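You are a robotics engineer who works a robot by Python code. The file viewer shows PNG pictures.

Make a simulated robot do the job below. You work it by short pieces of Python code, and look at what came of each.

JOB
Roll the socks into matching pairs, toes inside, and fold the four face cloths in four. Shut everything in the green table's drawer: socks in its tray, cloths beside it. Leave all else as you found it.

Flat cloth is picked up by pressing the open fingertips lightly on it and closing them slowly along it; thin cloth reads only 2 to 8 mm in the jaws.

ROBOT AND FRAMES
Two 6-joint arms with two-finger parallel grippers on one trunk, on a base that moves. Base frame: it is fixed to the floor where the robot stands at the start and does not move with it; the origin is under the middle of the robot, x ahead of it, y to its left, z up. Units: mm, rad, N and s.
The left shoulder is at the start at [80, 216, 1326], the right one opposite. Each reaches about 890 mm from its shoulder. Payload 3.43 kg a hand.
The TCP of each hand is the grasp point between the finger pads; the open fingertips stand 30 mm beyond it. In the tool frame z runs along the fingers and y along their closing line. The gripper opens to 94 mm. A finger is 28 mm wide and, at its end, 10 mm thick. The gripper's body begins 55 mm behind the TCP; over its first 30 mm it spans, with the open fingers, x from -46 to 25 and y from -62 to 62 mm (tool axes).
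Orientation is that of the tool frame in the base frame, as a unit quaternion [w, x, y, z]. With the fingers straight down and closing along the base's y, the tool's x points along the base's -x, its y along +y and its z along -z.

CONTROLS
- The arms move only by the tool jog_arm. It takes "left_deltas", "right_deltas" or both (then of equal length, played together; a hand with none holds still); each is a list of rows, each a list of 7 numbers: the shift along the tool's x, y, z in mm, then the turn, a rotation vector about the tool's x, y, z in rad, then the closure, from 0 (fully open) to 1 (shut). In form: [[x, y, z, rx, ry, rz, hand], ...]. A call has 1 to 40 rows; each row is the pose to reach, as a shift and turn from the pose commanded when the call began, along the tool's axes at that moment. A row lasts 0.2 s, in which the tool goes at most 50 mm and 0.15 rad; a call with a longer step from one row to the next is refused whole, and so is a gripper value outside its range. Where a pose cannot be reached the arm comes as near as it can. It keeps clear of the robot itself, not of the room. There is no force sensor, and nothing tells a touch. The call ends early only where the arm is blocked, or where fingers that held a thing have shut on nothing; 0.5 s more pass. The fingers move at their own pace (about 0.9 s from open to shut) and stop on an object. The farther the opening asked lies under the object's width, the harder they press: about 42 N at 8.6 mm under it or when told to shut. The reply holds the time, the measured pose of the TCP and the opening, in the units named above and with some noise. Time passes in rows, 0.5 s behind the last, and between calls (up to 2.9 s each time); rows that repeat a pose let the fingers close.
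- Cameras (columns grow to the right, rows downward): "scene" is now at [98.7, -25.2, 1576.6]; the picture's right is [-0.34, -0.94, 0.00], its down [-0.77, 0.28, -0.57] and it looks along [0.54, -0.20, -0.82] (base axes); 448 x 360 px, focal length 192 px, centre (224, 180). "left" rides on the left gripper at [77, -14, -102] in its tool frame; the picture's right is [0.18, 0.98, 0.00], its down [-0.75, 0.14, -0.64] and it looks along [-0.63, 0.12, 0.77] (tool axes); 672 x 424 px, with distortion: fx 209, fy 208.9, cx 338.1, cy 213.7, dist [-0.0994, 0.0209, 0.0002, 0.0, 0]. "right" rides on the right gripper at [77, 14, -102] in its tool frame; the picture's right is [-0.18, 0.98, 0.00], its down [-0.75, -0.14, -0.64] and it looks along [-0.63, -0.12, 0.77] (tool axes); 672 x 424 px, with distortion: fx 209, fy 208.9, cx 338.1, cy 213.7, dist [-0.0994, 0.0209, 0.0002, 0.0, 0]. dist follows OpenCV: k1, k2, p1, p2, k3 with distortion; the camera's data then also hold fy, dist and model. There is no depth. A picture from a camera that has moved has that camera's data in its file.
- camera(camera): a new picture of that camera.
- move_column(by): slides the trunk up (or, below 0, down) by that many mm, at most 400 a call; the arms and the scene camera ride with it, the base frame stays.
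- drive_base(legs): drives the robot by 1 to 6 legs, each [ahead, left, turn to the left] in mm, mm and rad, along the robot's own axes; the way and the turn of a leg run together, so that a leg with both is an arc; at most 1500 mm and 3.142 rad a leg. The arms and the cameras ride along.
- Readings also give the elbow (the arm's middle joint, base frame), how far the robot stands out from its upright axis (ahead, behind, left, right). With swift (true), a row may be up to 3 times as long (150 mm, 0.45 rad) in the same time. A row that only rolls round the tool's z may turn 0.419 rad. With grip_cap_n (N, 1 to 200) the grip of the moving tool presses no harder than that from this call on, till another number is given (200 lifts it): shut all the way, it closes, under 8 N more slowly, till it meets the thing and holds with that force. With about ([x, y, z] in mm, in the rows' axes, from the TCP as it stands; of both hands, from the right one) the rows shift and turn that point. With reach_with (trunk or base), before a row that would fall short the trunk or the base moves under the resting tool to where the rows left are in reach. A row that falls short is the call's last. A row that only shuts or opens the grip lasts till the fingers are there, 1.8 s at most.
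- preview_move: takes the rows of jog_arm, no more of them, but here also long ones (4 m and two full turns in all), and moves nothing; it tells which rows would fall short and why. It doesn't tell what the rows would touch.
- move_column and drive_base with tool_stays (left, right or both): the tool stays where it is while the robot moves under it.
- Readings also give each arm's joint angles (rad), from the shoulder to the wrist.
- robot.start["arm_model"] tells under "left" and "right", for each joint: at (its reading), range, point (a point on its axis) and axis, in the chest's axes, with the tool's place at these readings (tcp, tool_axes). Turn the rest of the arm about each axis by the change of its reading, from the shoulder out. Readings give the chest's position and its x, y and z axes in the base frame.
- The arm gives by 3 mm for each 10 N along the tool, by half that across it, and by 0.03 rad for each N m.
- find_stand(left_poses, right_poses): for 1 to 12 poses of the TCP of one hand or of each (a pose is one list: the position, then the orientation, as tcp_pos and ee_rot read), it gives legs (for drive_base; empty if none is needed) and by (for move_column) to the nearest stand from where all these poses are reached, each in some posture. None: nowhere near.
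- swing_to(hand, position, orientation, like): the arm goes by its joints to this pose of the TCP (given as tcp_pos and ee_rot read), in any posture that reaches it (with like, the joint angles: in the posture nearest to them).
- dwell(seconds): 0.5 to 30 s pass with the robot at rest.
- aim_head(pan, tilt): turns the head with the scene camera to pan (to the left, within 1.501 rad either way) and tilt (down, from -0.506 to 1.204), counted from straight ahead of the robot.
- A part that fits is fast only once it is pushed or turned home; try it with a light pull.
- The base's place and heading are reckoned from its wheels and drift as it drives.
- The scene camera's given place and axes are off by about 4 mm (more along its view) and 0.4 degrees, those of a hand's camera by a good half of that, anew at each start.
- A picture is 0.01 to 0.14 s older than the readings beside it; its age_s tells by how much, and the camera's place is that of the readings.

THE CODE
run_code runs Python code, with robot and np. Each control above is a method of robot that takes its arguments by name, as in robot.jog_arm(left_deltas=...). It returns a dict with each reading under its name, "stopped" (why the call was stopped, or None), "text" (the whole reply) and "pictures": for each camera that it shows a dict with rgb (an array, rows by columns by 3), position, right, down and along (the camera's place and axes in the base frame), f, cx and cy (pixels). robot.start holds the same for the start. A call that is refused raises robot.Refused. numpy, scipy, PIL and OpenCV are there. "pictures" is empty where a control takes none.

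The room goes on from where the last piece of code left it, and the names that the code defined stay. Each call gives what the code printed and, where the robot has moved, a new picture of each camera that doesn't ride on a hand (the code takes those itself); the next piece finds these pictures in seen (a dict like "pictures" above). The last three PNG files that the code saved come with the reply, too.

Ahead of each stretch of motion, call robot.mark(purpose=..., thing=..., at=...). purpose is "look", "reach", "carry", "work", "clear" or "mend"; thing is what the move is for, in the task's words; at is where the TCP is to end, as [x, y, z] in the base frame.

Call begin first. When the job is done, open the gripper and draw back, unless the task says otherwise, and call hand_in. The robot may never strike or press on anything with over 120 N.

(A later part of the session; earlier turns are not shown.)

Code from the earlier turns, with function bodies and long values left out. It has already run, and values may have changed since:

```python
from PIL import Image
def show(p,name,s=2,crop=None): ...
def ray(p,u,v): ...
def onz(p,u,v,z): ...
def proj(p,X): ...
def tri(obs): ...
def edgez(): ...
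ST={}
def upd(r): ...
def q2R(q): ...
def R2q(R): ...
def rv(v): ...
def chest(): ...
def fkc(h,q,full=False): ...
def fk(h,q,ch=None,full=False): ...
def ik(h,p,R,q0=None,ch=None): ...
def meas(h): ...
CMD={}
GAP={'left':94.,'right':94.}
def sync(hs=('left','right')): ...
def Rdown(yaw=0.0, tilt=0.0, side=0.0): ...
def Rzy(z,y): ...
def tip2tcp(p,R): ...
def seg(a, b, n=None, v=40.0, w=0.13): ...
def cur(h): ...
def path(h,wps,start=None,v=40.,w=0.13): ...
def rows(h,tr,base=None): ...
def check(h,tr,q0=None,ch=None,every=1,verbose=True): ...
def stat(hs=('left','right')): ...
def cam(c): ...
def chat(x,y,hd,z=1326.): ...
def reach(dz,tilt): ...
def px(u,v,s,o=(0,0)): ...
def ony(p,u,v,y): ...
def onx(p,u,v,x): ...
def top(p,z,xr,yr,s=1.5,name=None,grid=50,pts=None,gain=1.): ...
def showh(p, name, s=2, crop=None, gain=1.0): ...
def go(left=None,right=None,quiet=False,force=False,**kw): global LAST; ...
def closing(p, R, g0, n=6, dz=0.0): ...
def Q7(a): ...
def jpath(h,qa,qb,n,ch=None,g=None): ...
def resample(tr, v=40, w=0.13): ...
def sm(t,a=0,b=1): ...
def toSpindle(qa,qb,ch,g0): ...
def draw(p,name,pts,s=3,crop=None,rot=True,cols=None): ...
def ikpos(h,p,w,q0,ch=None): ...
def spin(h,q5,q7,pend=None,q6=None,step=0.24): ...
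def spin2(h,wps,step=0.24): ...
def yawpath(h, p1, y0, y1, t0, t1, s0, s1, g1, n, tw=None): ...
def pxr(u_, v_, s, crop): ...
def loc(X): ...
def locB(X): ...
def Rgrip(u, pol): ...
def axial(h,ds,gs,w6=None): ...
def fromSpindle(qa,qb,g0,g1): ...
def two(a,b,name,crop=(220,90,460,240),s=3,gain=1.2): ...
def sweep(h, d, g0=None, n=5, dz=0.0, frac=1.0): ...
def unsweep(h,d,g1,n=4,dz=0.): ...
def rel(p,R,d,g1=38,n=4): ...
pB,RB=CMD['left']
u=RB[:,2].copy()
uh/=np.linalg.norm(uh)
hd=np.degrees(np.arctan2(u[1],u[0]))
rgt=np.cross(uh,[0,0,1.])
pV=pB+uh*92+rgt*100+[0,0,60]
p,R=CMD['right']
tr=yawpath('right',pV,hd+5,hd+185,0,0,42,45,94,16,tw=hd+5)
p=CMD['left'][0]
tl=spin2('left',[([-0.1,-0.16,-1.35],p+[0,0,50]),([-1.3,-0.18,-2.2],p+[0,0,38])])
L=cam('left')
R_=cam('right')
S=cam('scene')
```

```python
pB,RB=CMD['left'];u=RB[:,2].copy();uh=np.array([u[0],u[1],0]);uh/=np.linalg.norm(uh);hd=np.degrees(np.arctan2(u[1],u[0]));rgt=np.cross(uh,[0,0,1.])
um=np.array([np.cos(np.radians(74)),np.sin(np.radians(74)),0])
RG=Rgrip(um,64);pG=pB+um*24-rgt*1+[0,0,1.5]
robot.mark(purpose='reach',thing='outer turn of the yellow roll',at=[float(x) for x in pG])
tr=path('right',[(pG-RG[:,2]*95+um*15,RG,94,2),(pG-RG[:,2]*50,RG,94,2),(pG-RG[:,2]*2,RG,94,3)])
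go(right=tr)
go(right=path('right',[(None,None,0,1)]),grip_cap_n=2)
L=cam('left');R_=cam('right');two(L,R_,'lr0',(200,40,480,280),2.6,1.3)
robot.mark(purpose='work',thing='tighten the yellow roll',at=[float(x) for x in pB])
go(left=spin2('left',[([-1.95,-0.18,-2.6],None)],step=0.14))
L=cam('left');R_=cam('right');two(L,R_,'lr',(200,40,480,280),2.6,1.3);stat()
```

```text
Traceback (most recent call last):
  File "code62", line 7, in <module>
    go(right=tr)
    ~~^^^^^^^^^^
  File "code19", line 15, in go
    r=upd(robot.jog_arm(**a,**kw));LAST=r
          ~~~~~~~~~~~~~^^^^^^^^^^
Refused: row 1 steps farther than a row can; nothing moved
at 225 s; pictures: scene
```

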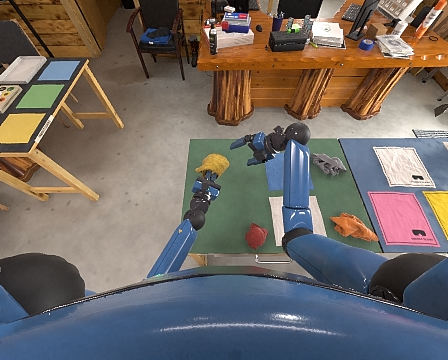

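```python
tr=path('right',[(pG-RG[:,2]*95+um*15,RG,94,3),(pG-RG[:,2]*50,RG,94,2),(pG-RG[:,2]*2,RG,94,3)])
go(right=tr)
go(right=path('right',[(None,None,0,1)]),grip_cap_n=2)
L=cam('left');R_=cam('right');two(L,R_,'lr0',(200,40,480,280),2.6,1.3)
robot.mark(purpose='work',thing='tighten the yellow roll',at=[float(x) for x in pB])
go(left=spin2('left',[([-1.95,-0.18,-2.6],None)],step=0.14))
L=cam('left');R_=cam('right');two(L,R_,'lr',(200,40,480,280),2.6,1.3);stat()
```

```text
right [ 600.1 -361.2 1101. ] err [-0.5  1.1  0.5] rot 0.002 gap 92.1 q [-0.387  0.347  1.686  0.356 -1.73  -2.361]
t 230.2 chest [644.5, -890.9, 1505.2]
right [ 600.5 -360.8 1100.8] err [-0.1  1.5  0.3] rot 0.002 gap 62.1 q [-0.386  0.349  1.682  0.356 -1.73  -2.361]
t 232.9 chest [644.6, -890.8, 1505.2]
pitch [-3, -2, -2, -1, -1, 0, 0, 1] yaw [75, 75, 75, 75, 75, 74, 74, 74] [-0.446 -0.272  0.     1.793 -1.95  -0.18  -2.6  ]
left [ 593.2 -384.9 1098.5] err [-0.9  0.5  1.3] rot 0.010 gap 9.3 q [-0.443 -0.274  1.796 -1.967 -0.18  -2.574]
t 236.6 chest [644.5, -890.7, 1505.2]
left [ 593.2 -384.9 1098.5] err [-0.9  0.5  1.3] rot 0.010 gap 9.3 q [-0.443 -0.274  1.796 -1.967 -0.18  -2.574]
right [ 600.4 -360.6 1100.7] err [-0.2  1.7  0.2] rot 0.010 gap 59.4 q [-0.384  0.346  1.684  0.365 -1.724 -2.36 ]
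t 236.6 chest [644.5, -890.7, 1505.2]
at 237 s; pictures: scene, lr0.png, lr.png
```

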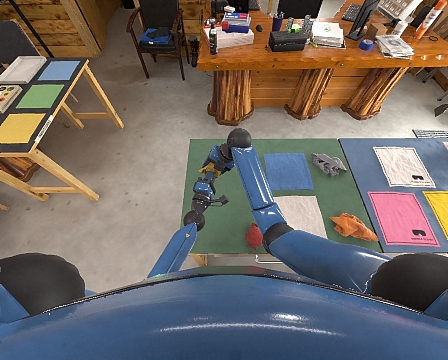

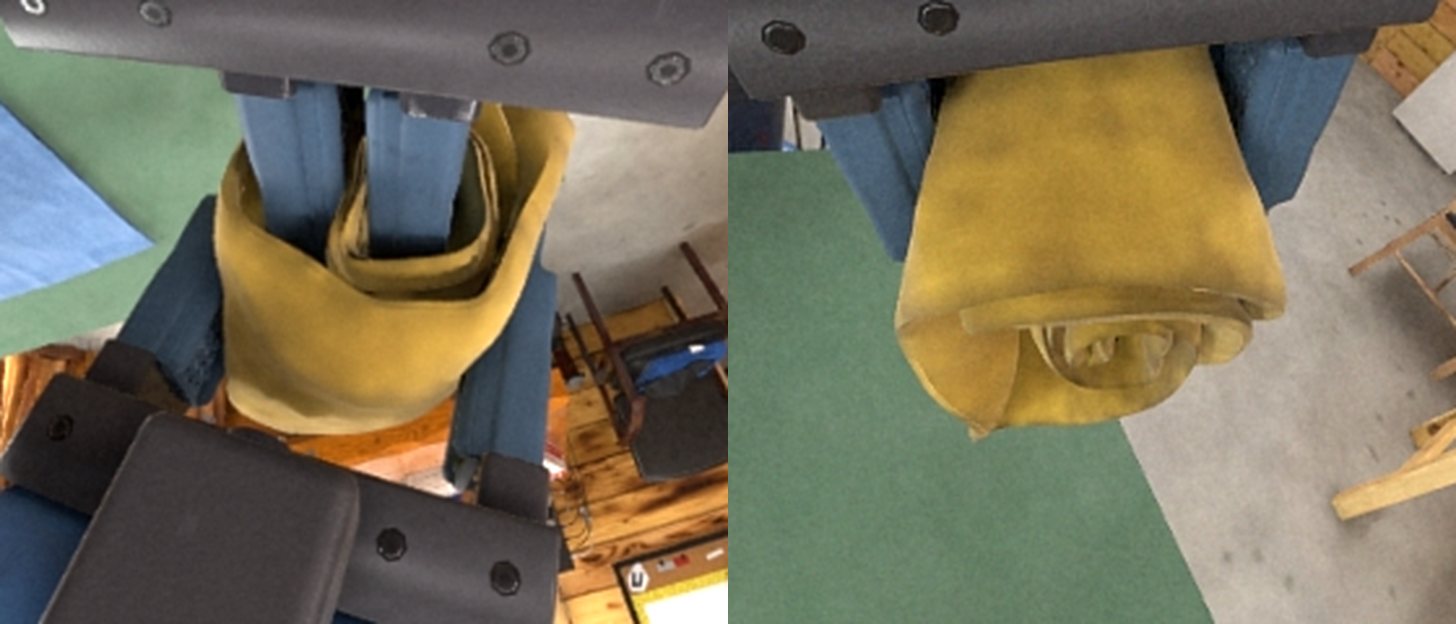

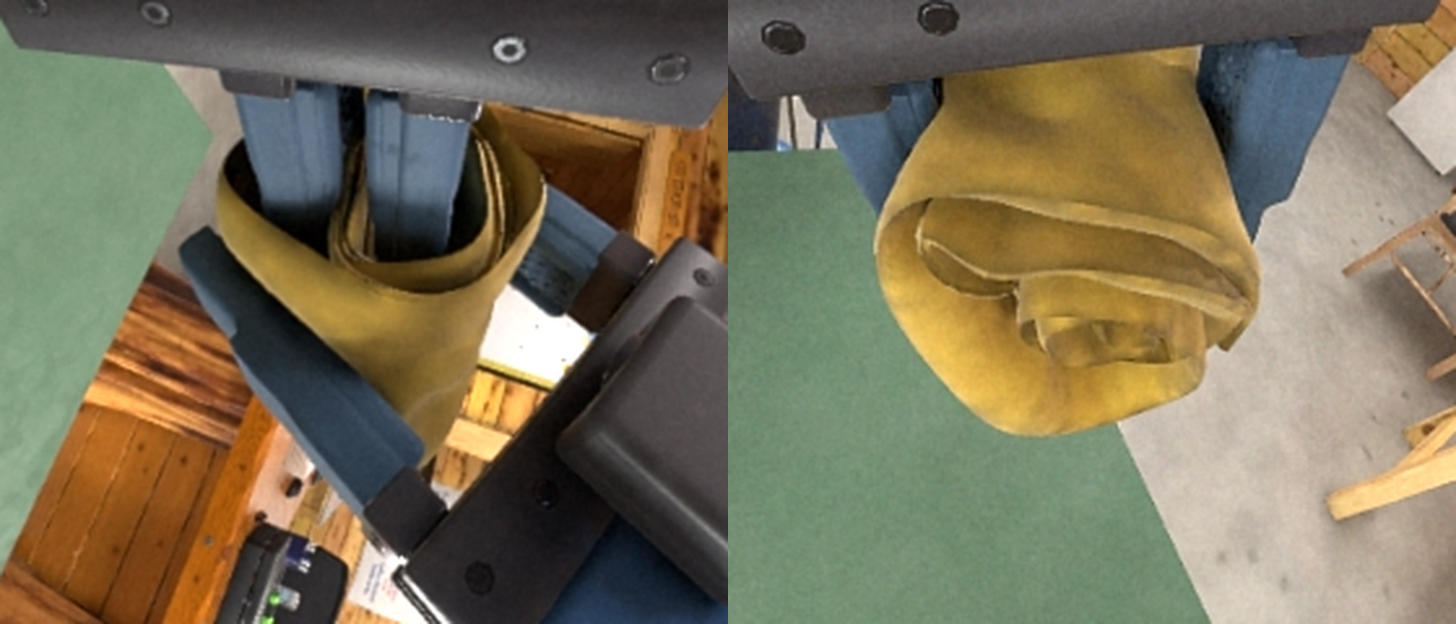

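```python
pB,RB=CMD['left'];u=RB[:,2].copy()
pG2=pB+u*48-RG[:,2]*4+[0,0,1]
robot.mark(purpose='reach',thing='free end of the yellow roll',at=[float(x) for x in pG2])
p,R=CMD['right']
go(right=[(p+u*3.5,R,78),(p+u*7,R,82),((p+pG2)/2+u*3,R,82),(pG2,R,82),(pG2,R,0)],grip_cap_n=25)
robot.mark(purpose='clear',thing='fingers out of the yellow roll',at=[float(x) for x in pB-u*80])
GAP['left']=13.
tl=spin2('left',[([-1.8,-0.18,-2.48],pB-u*3),([-1.7,-0.18,-2.42],pB-u*9)],step=0.1)
q0=ik('left',tl[-1][0],tl[-1][1],Q7([-.45,-.3,1.83,-1.7,-.18,-2.42]))[0]
for d in (14,20):
    q0=ikpos('left',pB-u*d,q0[4:].copy(),q0);tl.append((*fk('left',q0),13.))
go(left=tl)
L=cam('left');R_=cam('right');two(L,R_,'lr',(200,40,480,280),2.6,1.3);stat()
```

```text
right [ 611.8 -336.  1102.9] err [2.8 3.7 0.3] rot 0.007 gap 30.6 q [-0.346  0.4    1.613  0.363 -1.721 -2.402]
t 241.0 chest [644.6, -890.8, 1505.2]
pitch [1, 0, 0, 0, -1] yaw [74, 74, 74, 74, 74] [-0.454 -0.299  0.     1.833 -1.7   -0.18  -2.42 ]
left [ 588.7 -403.2 1098.2] err [0.1 1.4 1.4] rot 0.008 gap 13.5 q [-0.461 -0.325  1.857 -1.705 -0.188 -2.412]
t 243.4 chest [644.5, -891.1, 1505.2]
left [ 588.7 -403.2 1098.2] err [0.1 1.4 1.4] rot 0.008 gap 13.5 q [-0.461 -0.325  1.857 -1.705 -0.188 -2.412]
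right [ 608.5 -340.1 1102.9] err [-0.5 -0.4  0.3] rot 0.005 gap 21.0 q [-0.356  0.394  1.62   0.361 -1.724 -2.396]
t 243.4 chest [644.5, -891.1, 1505.2]
at 244 s; pictures: scene, lr.png
```

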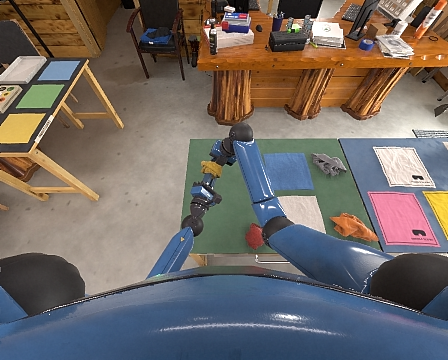

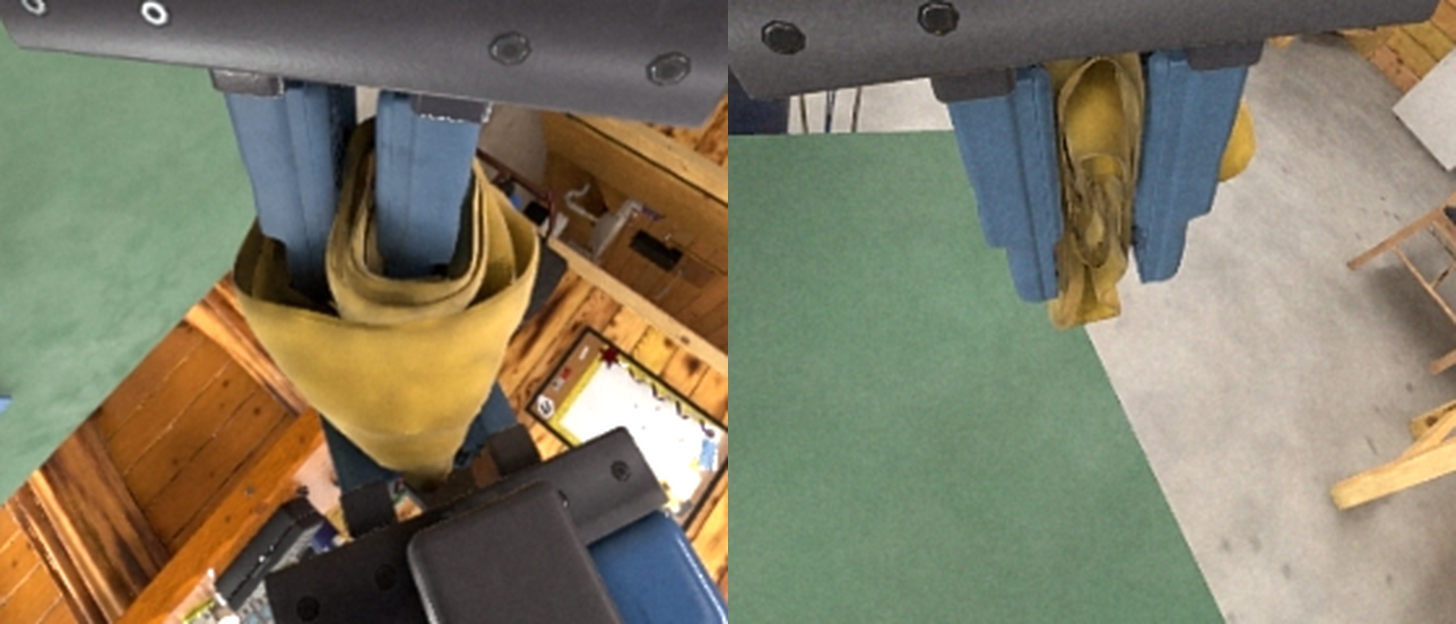

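```python
go(left=axial('left',[-5,-11,-18,-28,-42,-60],[13,13,13,13,13,14]))
L=cam('left');R_=cam('right');S=cam('scene');showh(L,'l',5,(220,20,460,220),1.3);show(S,'s',12,(180,140,255,210))
```

```text
left [ 572.4 -461.5 1099.6] err [0.3 0.8 1.7] rot 0.005 gap 12.6 q [-0.49  -0.494  1.997 -1.665 -0.188 -2.449]
t 245.6 chest [644.6, -890.8, 1505.2]
at 247 s; pictures: scene, l.png, s.png
```

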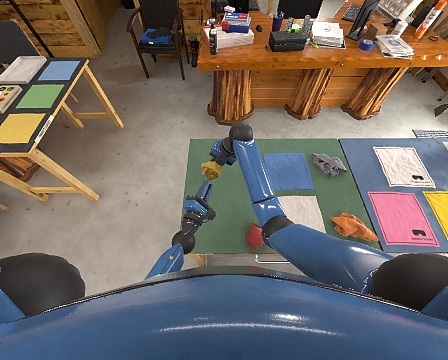

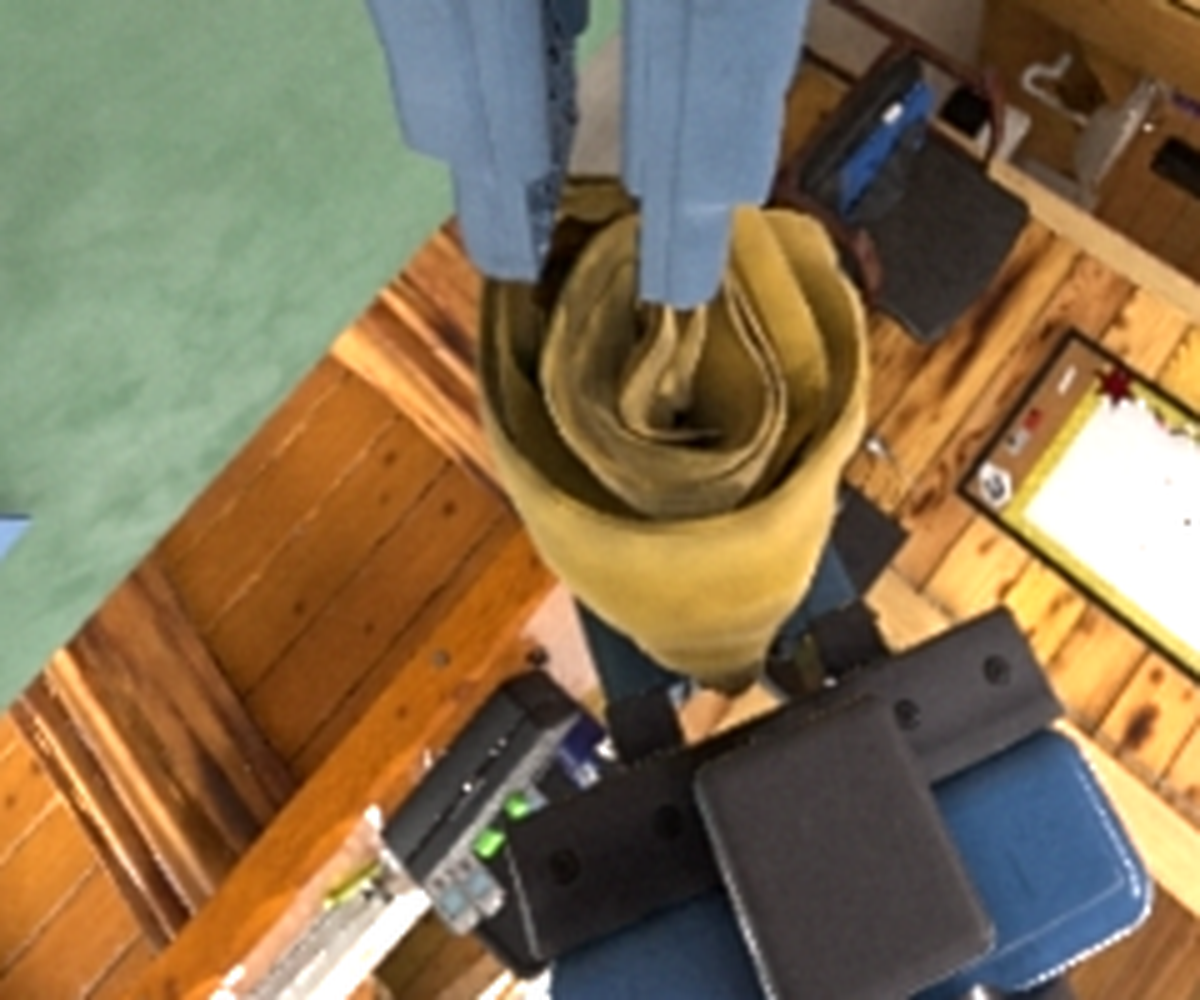

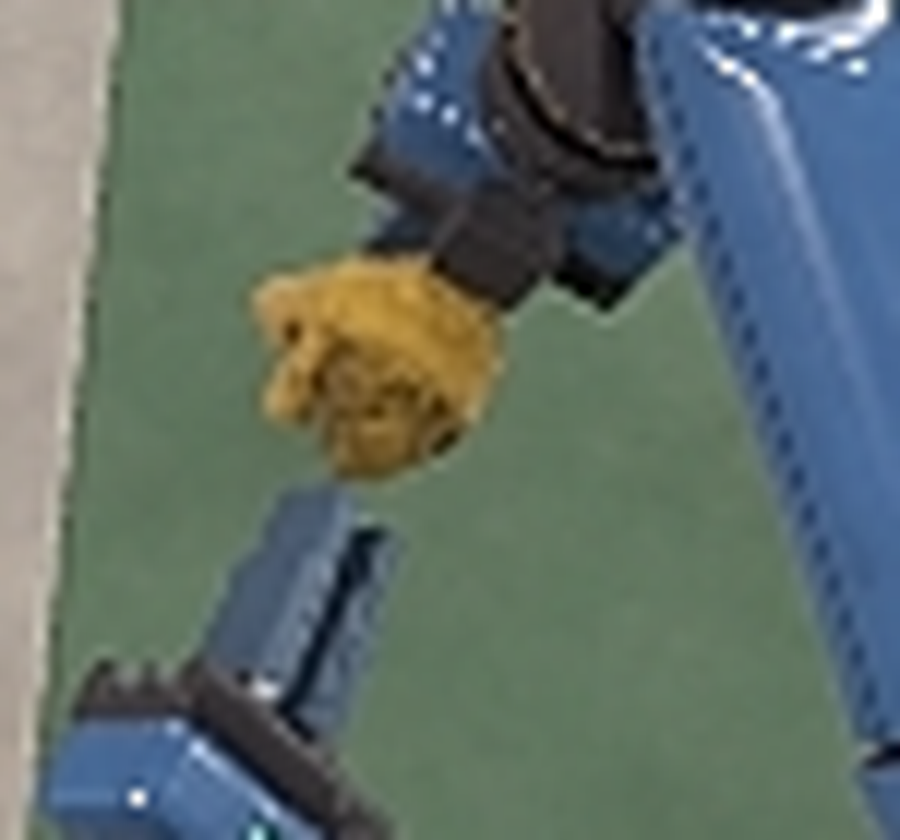

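```python
up_=np.array([np.cos(np.radians(82)),np.sin(np.radians(82)),0]);rp_=np.cross(up_,[0,0,1.])
Rput=Rgrip(up_,117);pput=np.array([672,-540,844.])
qL,e=ik('left',[400,-450,1000],Rdown(0),Q7([0,0,1.8,0,-1.8,-1.5]));print(qL,e)
tl=resample(fromSpindle(np.array(ST['left_joint angles']),qL,13,44),45,0.26);print(np.array([t[0] for t in tl]).round()[::2])
robot.mark(purpose='carry',thing='yellow roll to the front of the table',at=[float(x) for x in pput])
p,R=CMD['right']
tr=path('right',[(p+[6,4,0],None,0,1),(p+[35,4,-10],None,0,1),(p+[70,-20,-50],Rgrip(up_,76),0,2),(pput+rp_*30+[0,0,55],Rput,0,8),(pput+rp_*16+[0,0,18],Rput,0,2),(pput+rp_*6+[0,0,6],Rput,0,1),(pput,Rput,0,1)])
go(tl,tr,swift=True)
robot.mark(purpose='clear',thing='yellow roll',at=[680,-460,950])
p,R=CMD['right']
tr=path('right',[(p+[0,0,-2]-rp_*3,None,22,1),(p+[0,0,2]-rp_*4,None,42,1),(p+[0,0,7]+up_*4-rp_*4,None,58,1),(p+up_*35+[0,0,16],None,62,2),(p+up_*70+[0,0,40],None,70,2),([682,-455,955],Rdown(84)@rv([0,0,np.pi]),70,4)])
go(right=tr,grip_cap_n=200)
R_=cam('right');S=cam('scene');showh(R_,'r',5,(220,80,460,260),1.3);show(S,'s',10,(195,195,295,265))
```

```text
[ 0.078  0.032  0.     1.846 -0.    -1.878 -1.65 ] 0.00010515550624386748
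[[ 540. -450. 1093.]
 [ 482. -439. 1080.]
 [ 434. -436. 1069.]
 [ 398. -426. 1061.]
 [ 389. -407. 1033.]
 [ 396. -401.  992.]
 [ 398. -428.  985.]]
left [ 400.1 -450.3 1001.7] err [ 0.1 -0.3  1.7] rot 0.008 gap 43.5 q [ 0.08   0.03   1.855  0.005 -1.878 -1.648]
right [ 671.4 -539.9  844.6] err [-0.6  0.1  0.6] rot 0.005 gap 20.1 q [-0.777  0.201  1.066 -0.278 -1.651 -2.19 ]
t 250.4 chest [644.4, -891.4, 1505.2]
right [ 682.4 -453.8  956.3] err [0.4 1.2 1.3] rot 0.003 gap 70.2 q [-0.463  0.117  1.606  0.    -1.723 -2.571]
t 253.4 chest [645.0, -891.0, 1505.2]
at 253 s; pictures: scene, r.png, s.png
```

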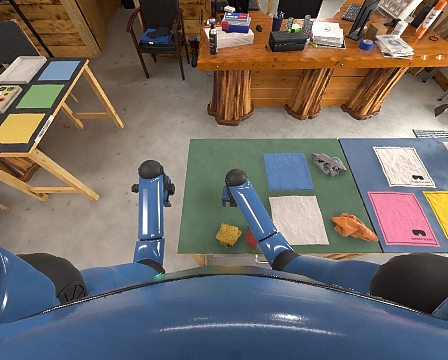

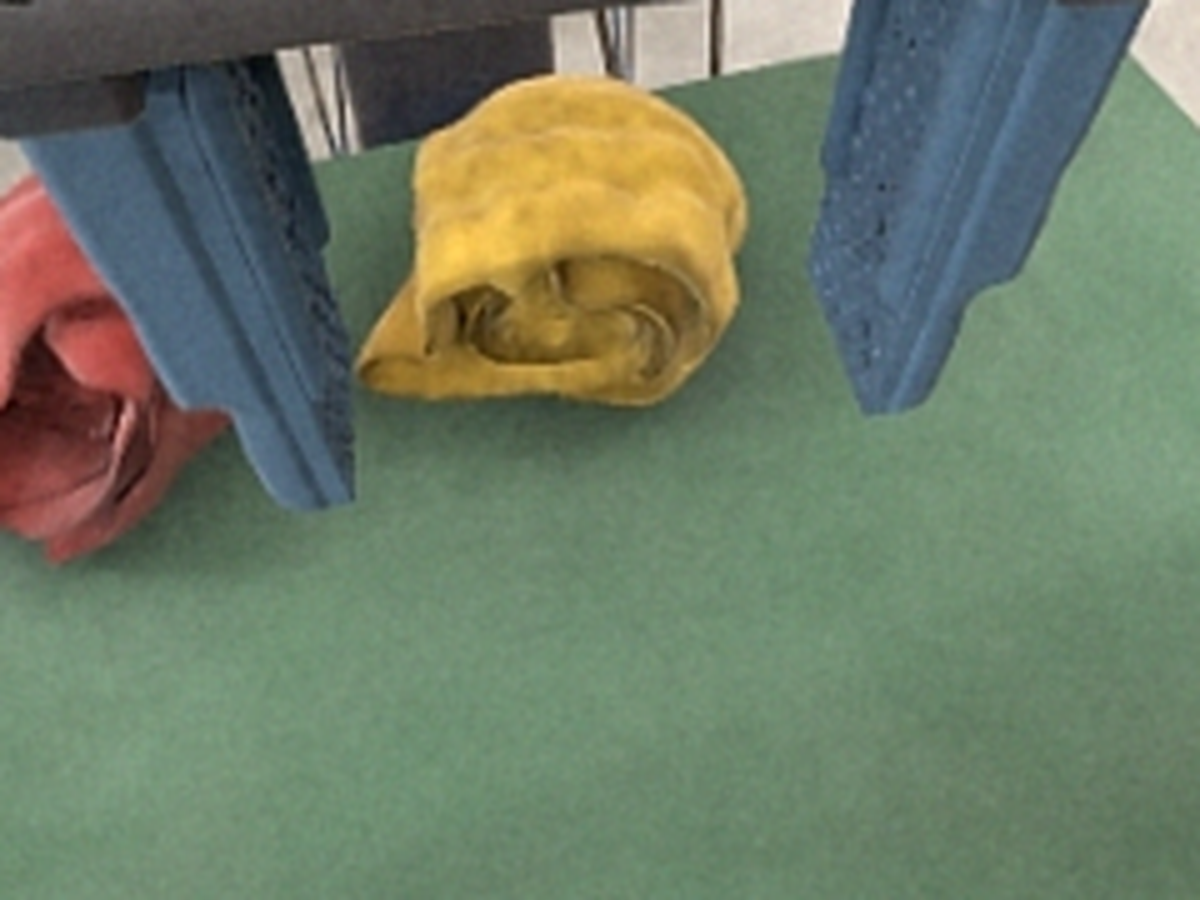

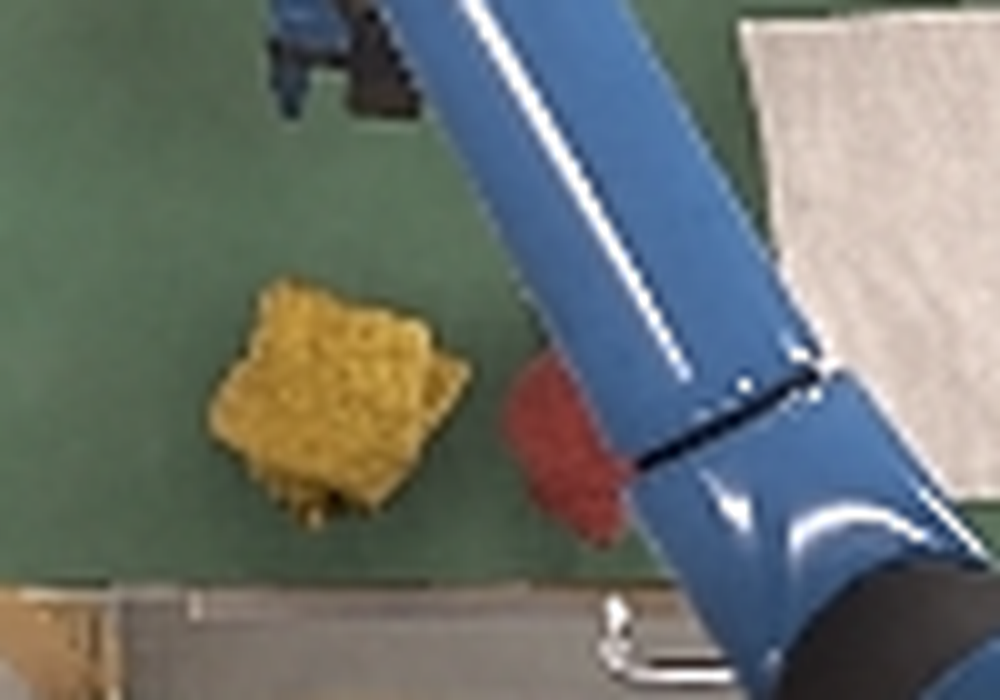

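```python
robot.mark(purpose='reach',thing='white face cloth',at=[1108,-479,832])
go(path('left',[([520,-470,985],Rdown(0),44,8)]),path('right',[([770,-470,985],Rdown(180),44,8)]),swift=True)
r=upd(robot.drive_base(legs=[[0,-365,0]]));print(r['stopped'],r['robot x, y, heading'])
r=upd(robot.move_column(by=-70));sync();stat()
L=cam('left');R_=cam('right');S=cam('scene')
top(S,806,(600,1420),(-680,100),1.4,'s')
a=top(L,806,(860,1180),(-640,-320),2.2,grid=20);b=top(R_,806,(860,1180),(-640,-320),2.2,grid=20)
Image.fromarray(np.hstack([a,b])).save('t.png')
```

```text
left [ 521.3 -469.8  986.1] err [1.3 0.2 1.1] rot 0.005 gap 43.5 q [-0.262  0.002  1.836  0.003 -1.84  -1.306]
right [ 770.4 -469.   986.2] err [0.4 1.  1.2] rot 0.005 gap 44.1 q [-0.255  0.002  1.838  0.003 -1.84  -1.311]
t 255.5 chest [645.3, -890.9, 1505.2]
None [1008.2, -886.7, 1.574]
left [ 880.5 -467.4  916.9] err [0. 0. 0.] rot 0.000 gap 43.5 q [-0.258  0.003  1.84   0.005 -1.843 -1.309]
right [1130.2 -466.7  916.7] err [0. 0. 0.] rot 0.000 gap 44.1 q [-0.257  0.002  1.84   0.002 -1.843 -1.314]
t 259.7 chest [1005.7, -888.8, 1434.8]
at 260 s; pictures: scene, s.png, t.png
```

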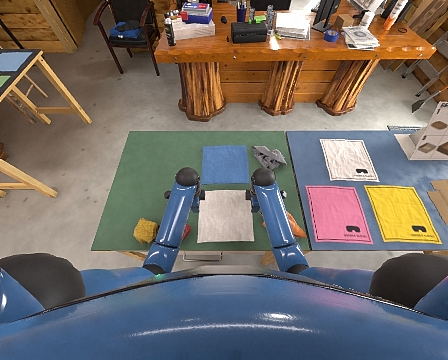

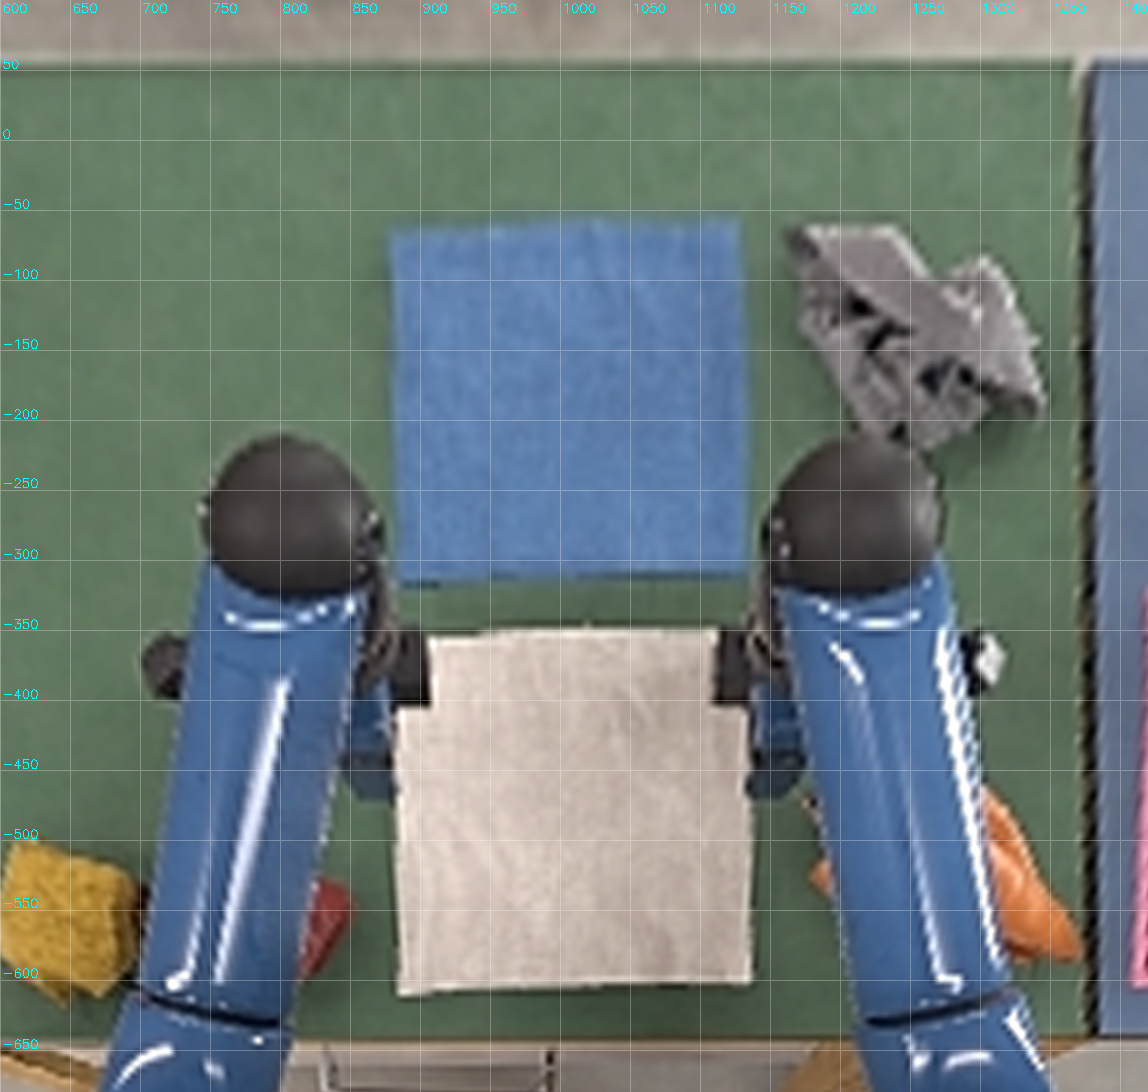

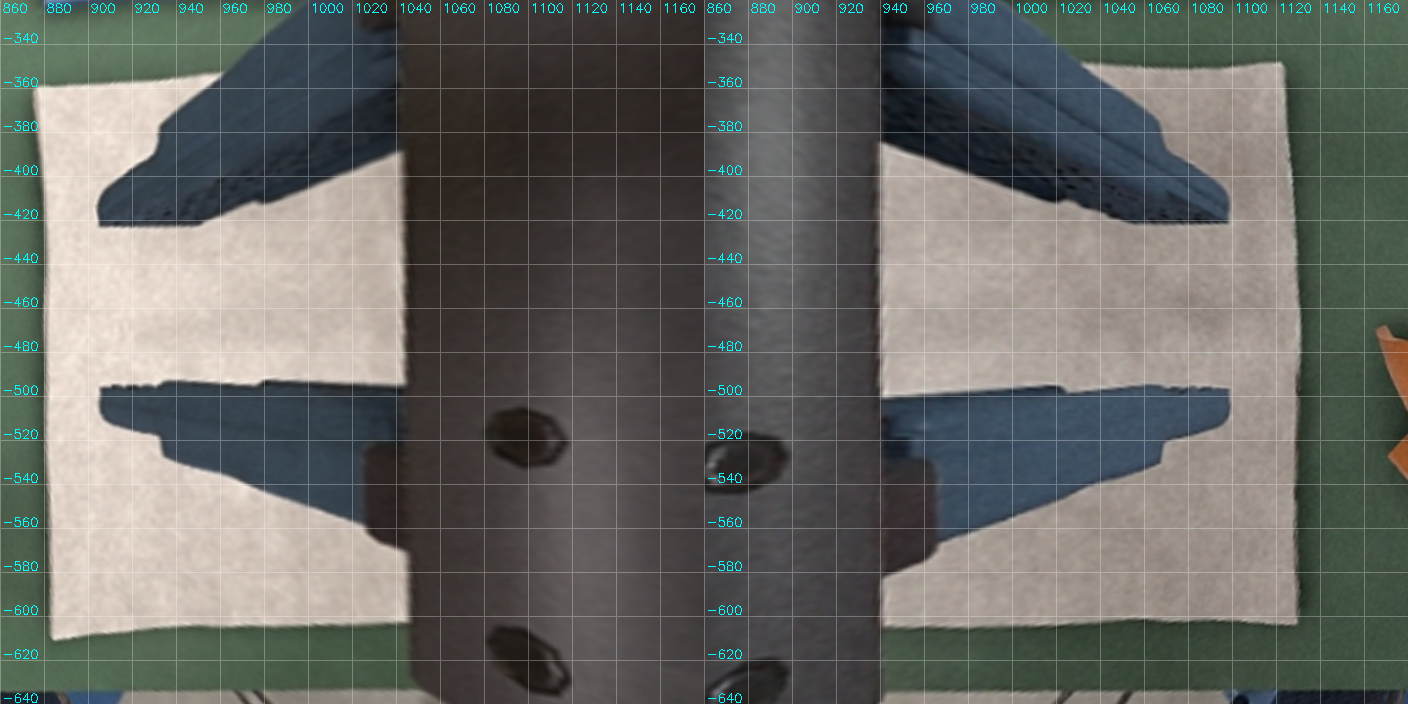

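```python
Rl,Rr=Rdown(1.8),Rdown(181.8)
pl=np.array([918,-483.3,832.]);pr=np.array([1092,-477.7,832.])
go(path('left',[(pl+[0,0,14],Rl,42,3),(pl,Rl,42,3)]),path('right',[(pr+[0,0,14],Rr,42,3),(pr,Rr,42,3)]))
def shut(h,steps=(0.6,0.25,0.)):
    p,R=CMD[h];return [(p,R,GAP[h]*s) for s in steps]
go(shut('left',(0.5,0.)),shut('right',(0.5,0.)))
L=cam('left');R_=cam('right');two(L,R_,'lr',(140,40,540,260),1.8,1.0)
```

```text
left [ 918.7 -483.6  833.9] err [ 0.7 -0.3  1.9] rot 0.006 gap 39.6 q [-0.377 -0.009  1.59   0.    -1.585 -1.169]
right [1091.4 -477.4  833.5] err [-0.6  0.3  1.5] rot 0.002 gap 41.1 q [-0.37   0.005  1.574  0.    -1.581 -1.227]
t 261.5 chest [1005.9, -890.1, 1434.9]
left [ 919.2 -483.8  835.3] err [ 1.2 -0.5  3.3] rot 0.007 gap 6.6 q [-0.38  -0.012  1.6   -0.003 -1.583 -1.166]
right [1091.1 -477.6  833.6] err [-0.9  0.1  1.6] rot 0.007 gap 3.9 q [-0.375  0.002  1.578 -0.003 -1.578 -1.222]
t 267.6 chest [1006.1, -890.0, 1434.9]
at 268 s; pictures: scene, lr.png
```

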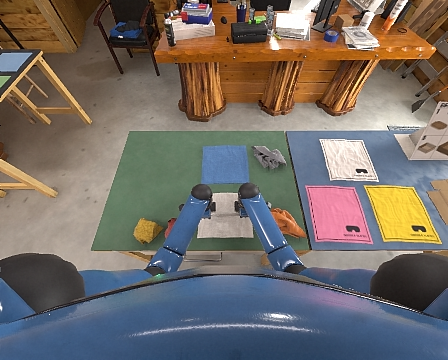

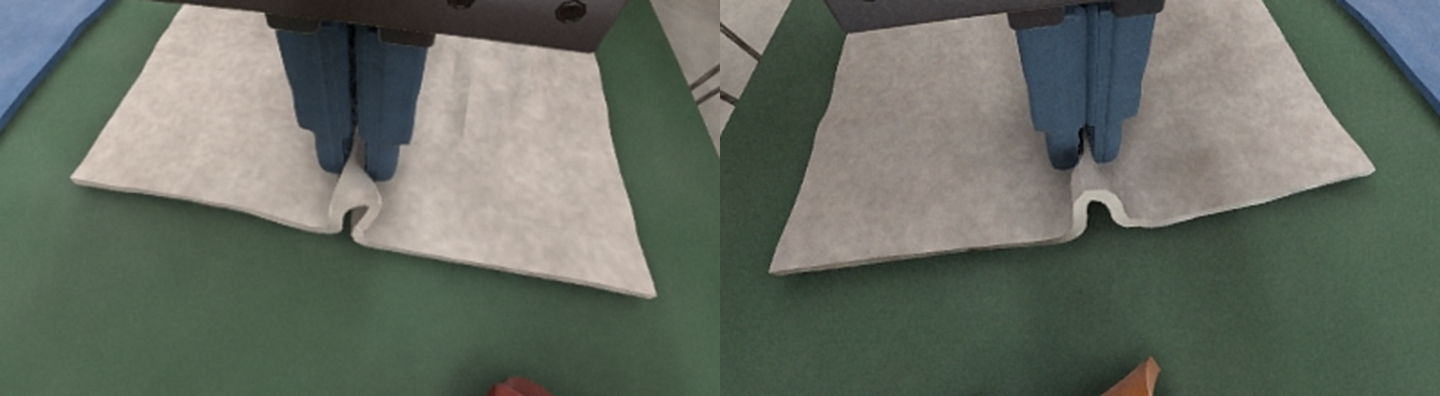

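```python
robot.mark(purpose='work',thing='fold the white face cloth in half',at=[1095,-600,842])
go(path('left',[(pl+[0,3,30],None,0,1),(pl+[-1,15,120],None,0,4)]),path('right',[(pr+[0,3,30],None,0,1),(pr+[0,15,120],None,0,4)]))
L=cam('left');R_=cam('right');S=cam('scene');two(L,R_,'lr',(140,0,540,260),1.8,1.0)
```

```text
left [ 917.2 -468.6  951.3] err [ 0.2 -0.3 -0.7] rot 0.005 gap 4.5 q [-0.361  0.047  1.899 -0.002 -1.943 -1.187]
right [1091.3 -462.9  951. ] err [-0.7 -0.2 -1. ] rot 0.004 gap 3.9 q [-0.36   0.063  1.878 -0.003 -1.943 -1.239]
t 269.6 chest [1006.0, -888.8, 1434.8]
at 271 s; pictures: scene, lr.png
```

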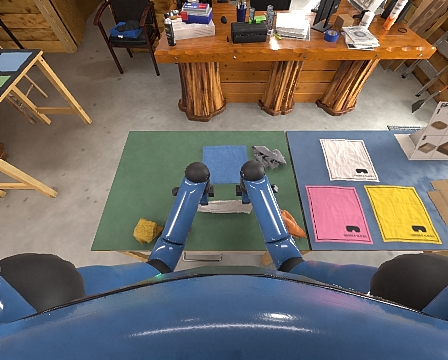

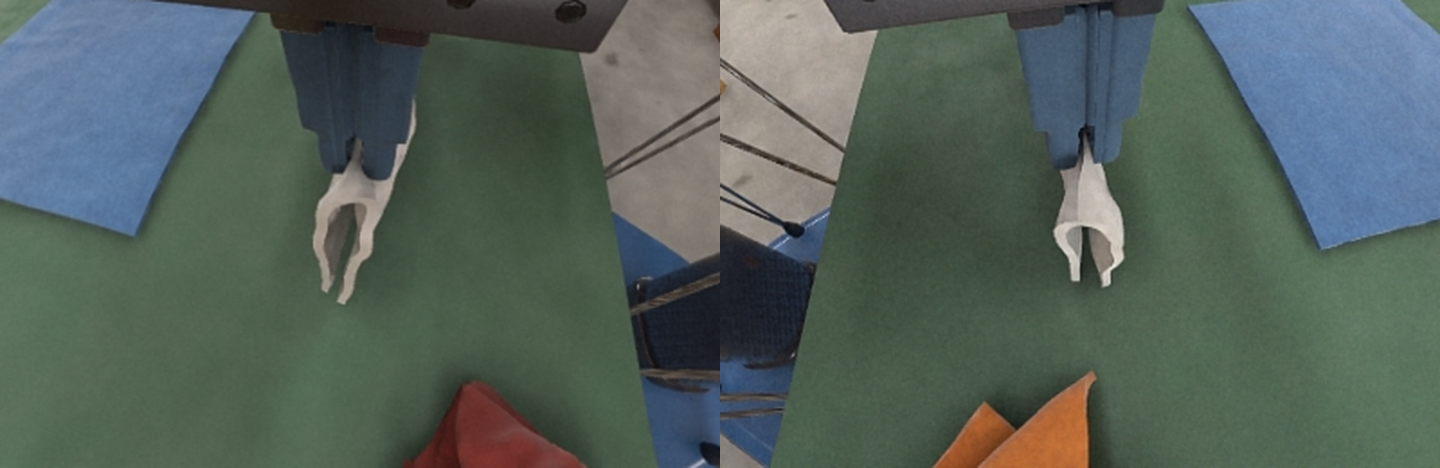

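```python
def laydown(h,d,lean=10,zend=843.,z0=942.,reach=118.):
    # from a hanging fold: brush the free edges on the table, then come down in an arc along d
    p,R=CMD[h];d=np.array(d,float);d/=np.linalg.norm(d);axl=np.cross([0,0,1.],d);out=[]
    prof=[(0.05,1.0),(0.2,0.93),(0.42,0.78),(0.63,0.57),(0.81,0.33),(0.94,0.12),(1.0,0.0)]
    for k,(a,b) in enumerate(prof):
        q=p+d*reach*a;q[2]=zend+(z0-zend)*b;out.append((q,rv(axl*np.radians(lean)*(k+1)/len(prof))@R,0.))
    return out
def letgo(h,d,up=45,g=26):
    p,R=CMD[h];d=np.array(d,float)/np.linalg.norm(d)
    return [(p+d*4+[0,0,1],R,g*0.6),(p+d*9+[0,0,4],R,g),(p+d*14+[0,0,16],R,g),(p+d*16+[0,0,up],R,g+6)]
dn=np.array([np.sin(np.radians(1.8)),-1,0])
go(laydown('left',dn),laydown('right',dn))
L=cam('left');R_=cam('right');two(L,R_,'lr0',(100,40,580,260),1.5,1.0)
robot.mark(purpose='clear',thing='white face cloth',at=[1095,-600,890])
go(letgo('left',dn),letgo('right',dn))
L=cam('left');R_=cam('right');S=cam('scene');two(L,R_,'lr',(100,40,580,260),1.5,1.0);top(S,810,(840,1180),(-660,-400),3,'s')
```

```text
left [ 920.3 -586.3  843.2] err [-0.4 -0.1  0.2] rot 0.006 gap 4.5 q [-0.613 -0.346  1.918 -0.105 -1.436 -0.929]
right [1094.9 -581.4  842.6] err [-0.8 -0.8 -0.4] rot 0.004 gap 3.9 q [-0.576 -0.346  1.916 -0.091 -1.426 -1.014]
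t 273.1 chest [1006.0, -889.3, 1434.9]
left [ 920.1 -603.1  887.1] err [-1.1 -0.9 -0.9] rot 0.007 gap 32.4 q [-0.654 -0.389  2.087 -0.108 -1.567 -0.899]
right [1095.5 -597.   888. ] err [-0.7 -0.4  0. ] rot 0.005 gap 32.1 q [-0.613 -0.389  2.091 -0.094 -1.557 -0.99 ]
t 274.9 chest [1005.9, -889.3, 1434.8]
at 275 s; pictures: scene, lr0.png, lr.png, s.png
```

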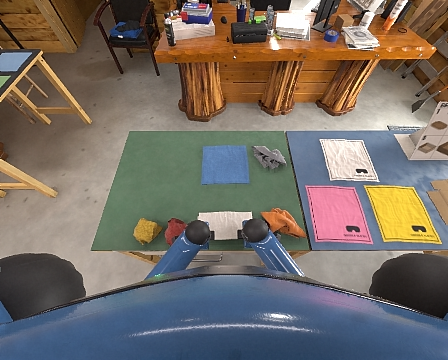

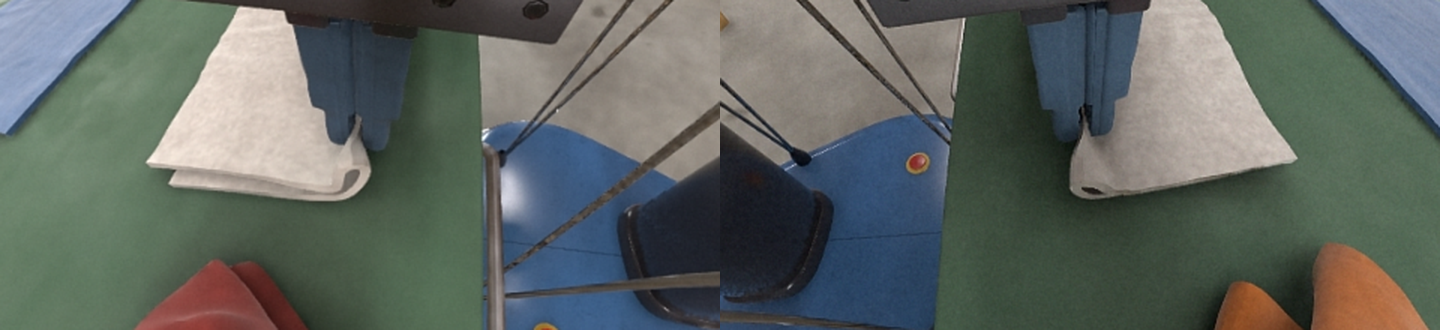

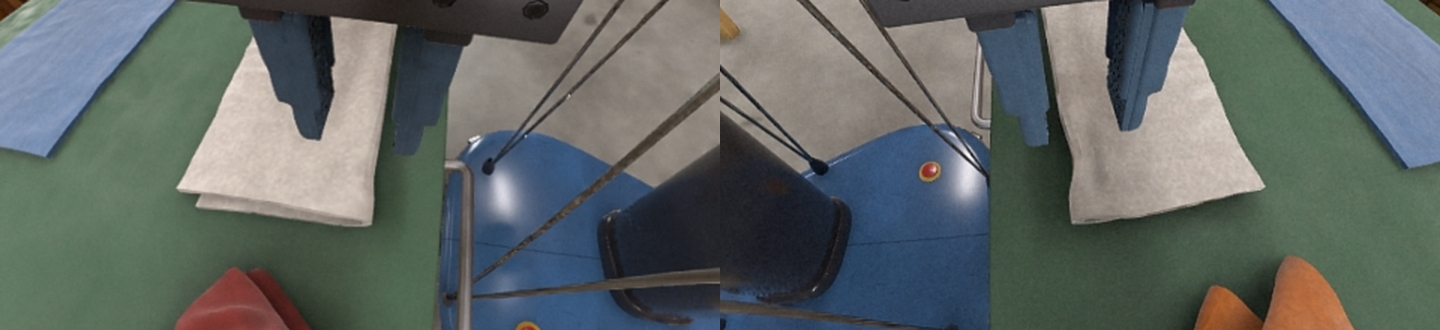

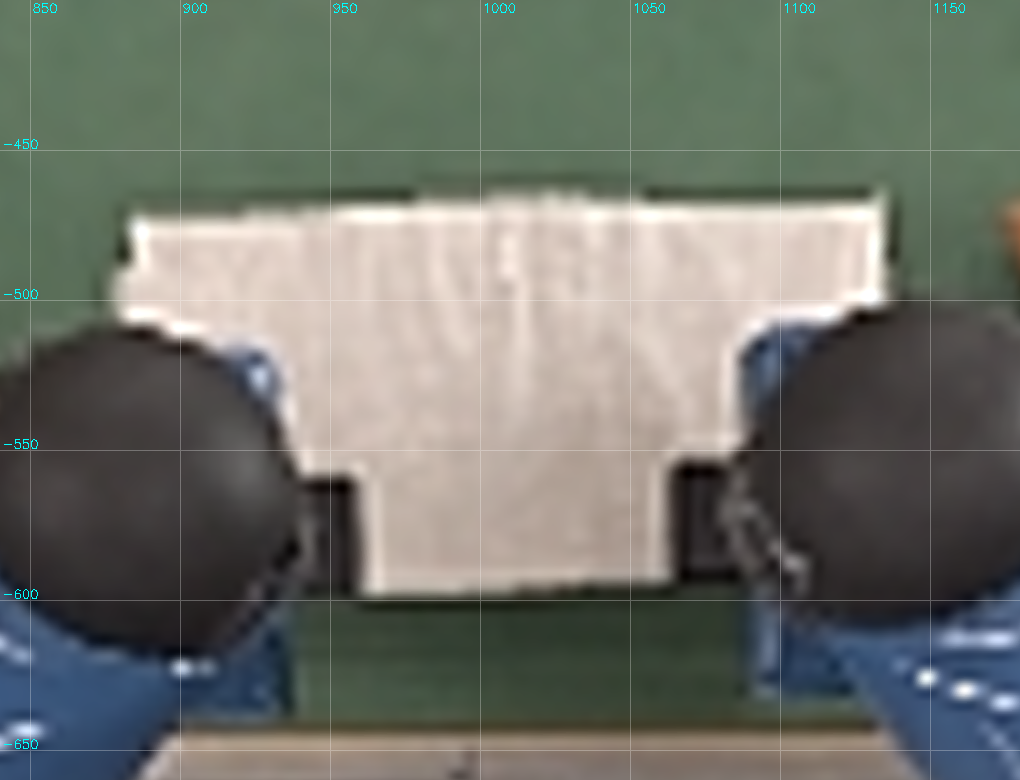

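```python
robot.mark(purpose='reach',thing='middle of the half-folded white cloth',at=[1014,-540,834])
pc=np.array([1014,-540,834.]);Rc=Rdown(91.8)
tl=path('left',[(pc+[-20,-10,45],Rdown(70),50,7),(pc+[0,0,18],Rc,52,3),(pc,Rc,52,3)])
tr=path('right',[([1225,-520,968],Rdown(180),94,7)])
go(tl,tr,swift=True)
go(shut('left',(0.5,0.)))
L=cam('left');R_=cam('right');showh(L,'l',3,(140,0,540,260),1.0);showh(R_,'r',4,(190,0,490,240),1.2)
```

```text
left [1013.4 -540.5  836.5] err [-0.6 -0.5  2.5] rot 0.004 gap 50.4 q [-0.695 -0.012  1.604  0.    -1.592  0.719]
right [1224.1 -520.9  968. ] err [-0.9 -0.9  0. ] rot 0.003 gap 93.9 q [ 0.012 -0.141  2.154 -0.002 -2.012 -1.583]
t 278.1 chest [1005.6, -889.9, 1434.9]
left [1015.1 -540.4  836.5] err [ 1.1 -0.4  2.5] rot 0.007 gap 9.3 q [-0.7   -0.014  1.606 -0.005 -1.587  0.73 ]
t 280.7 chest [1006.2, -889.6, 1434.9]
at 281 s; pictures: scene, l.png, r.png
```

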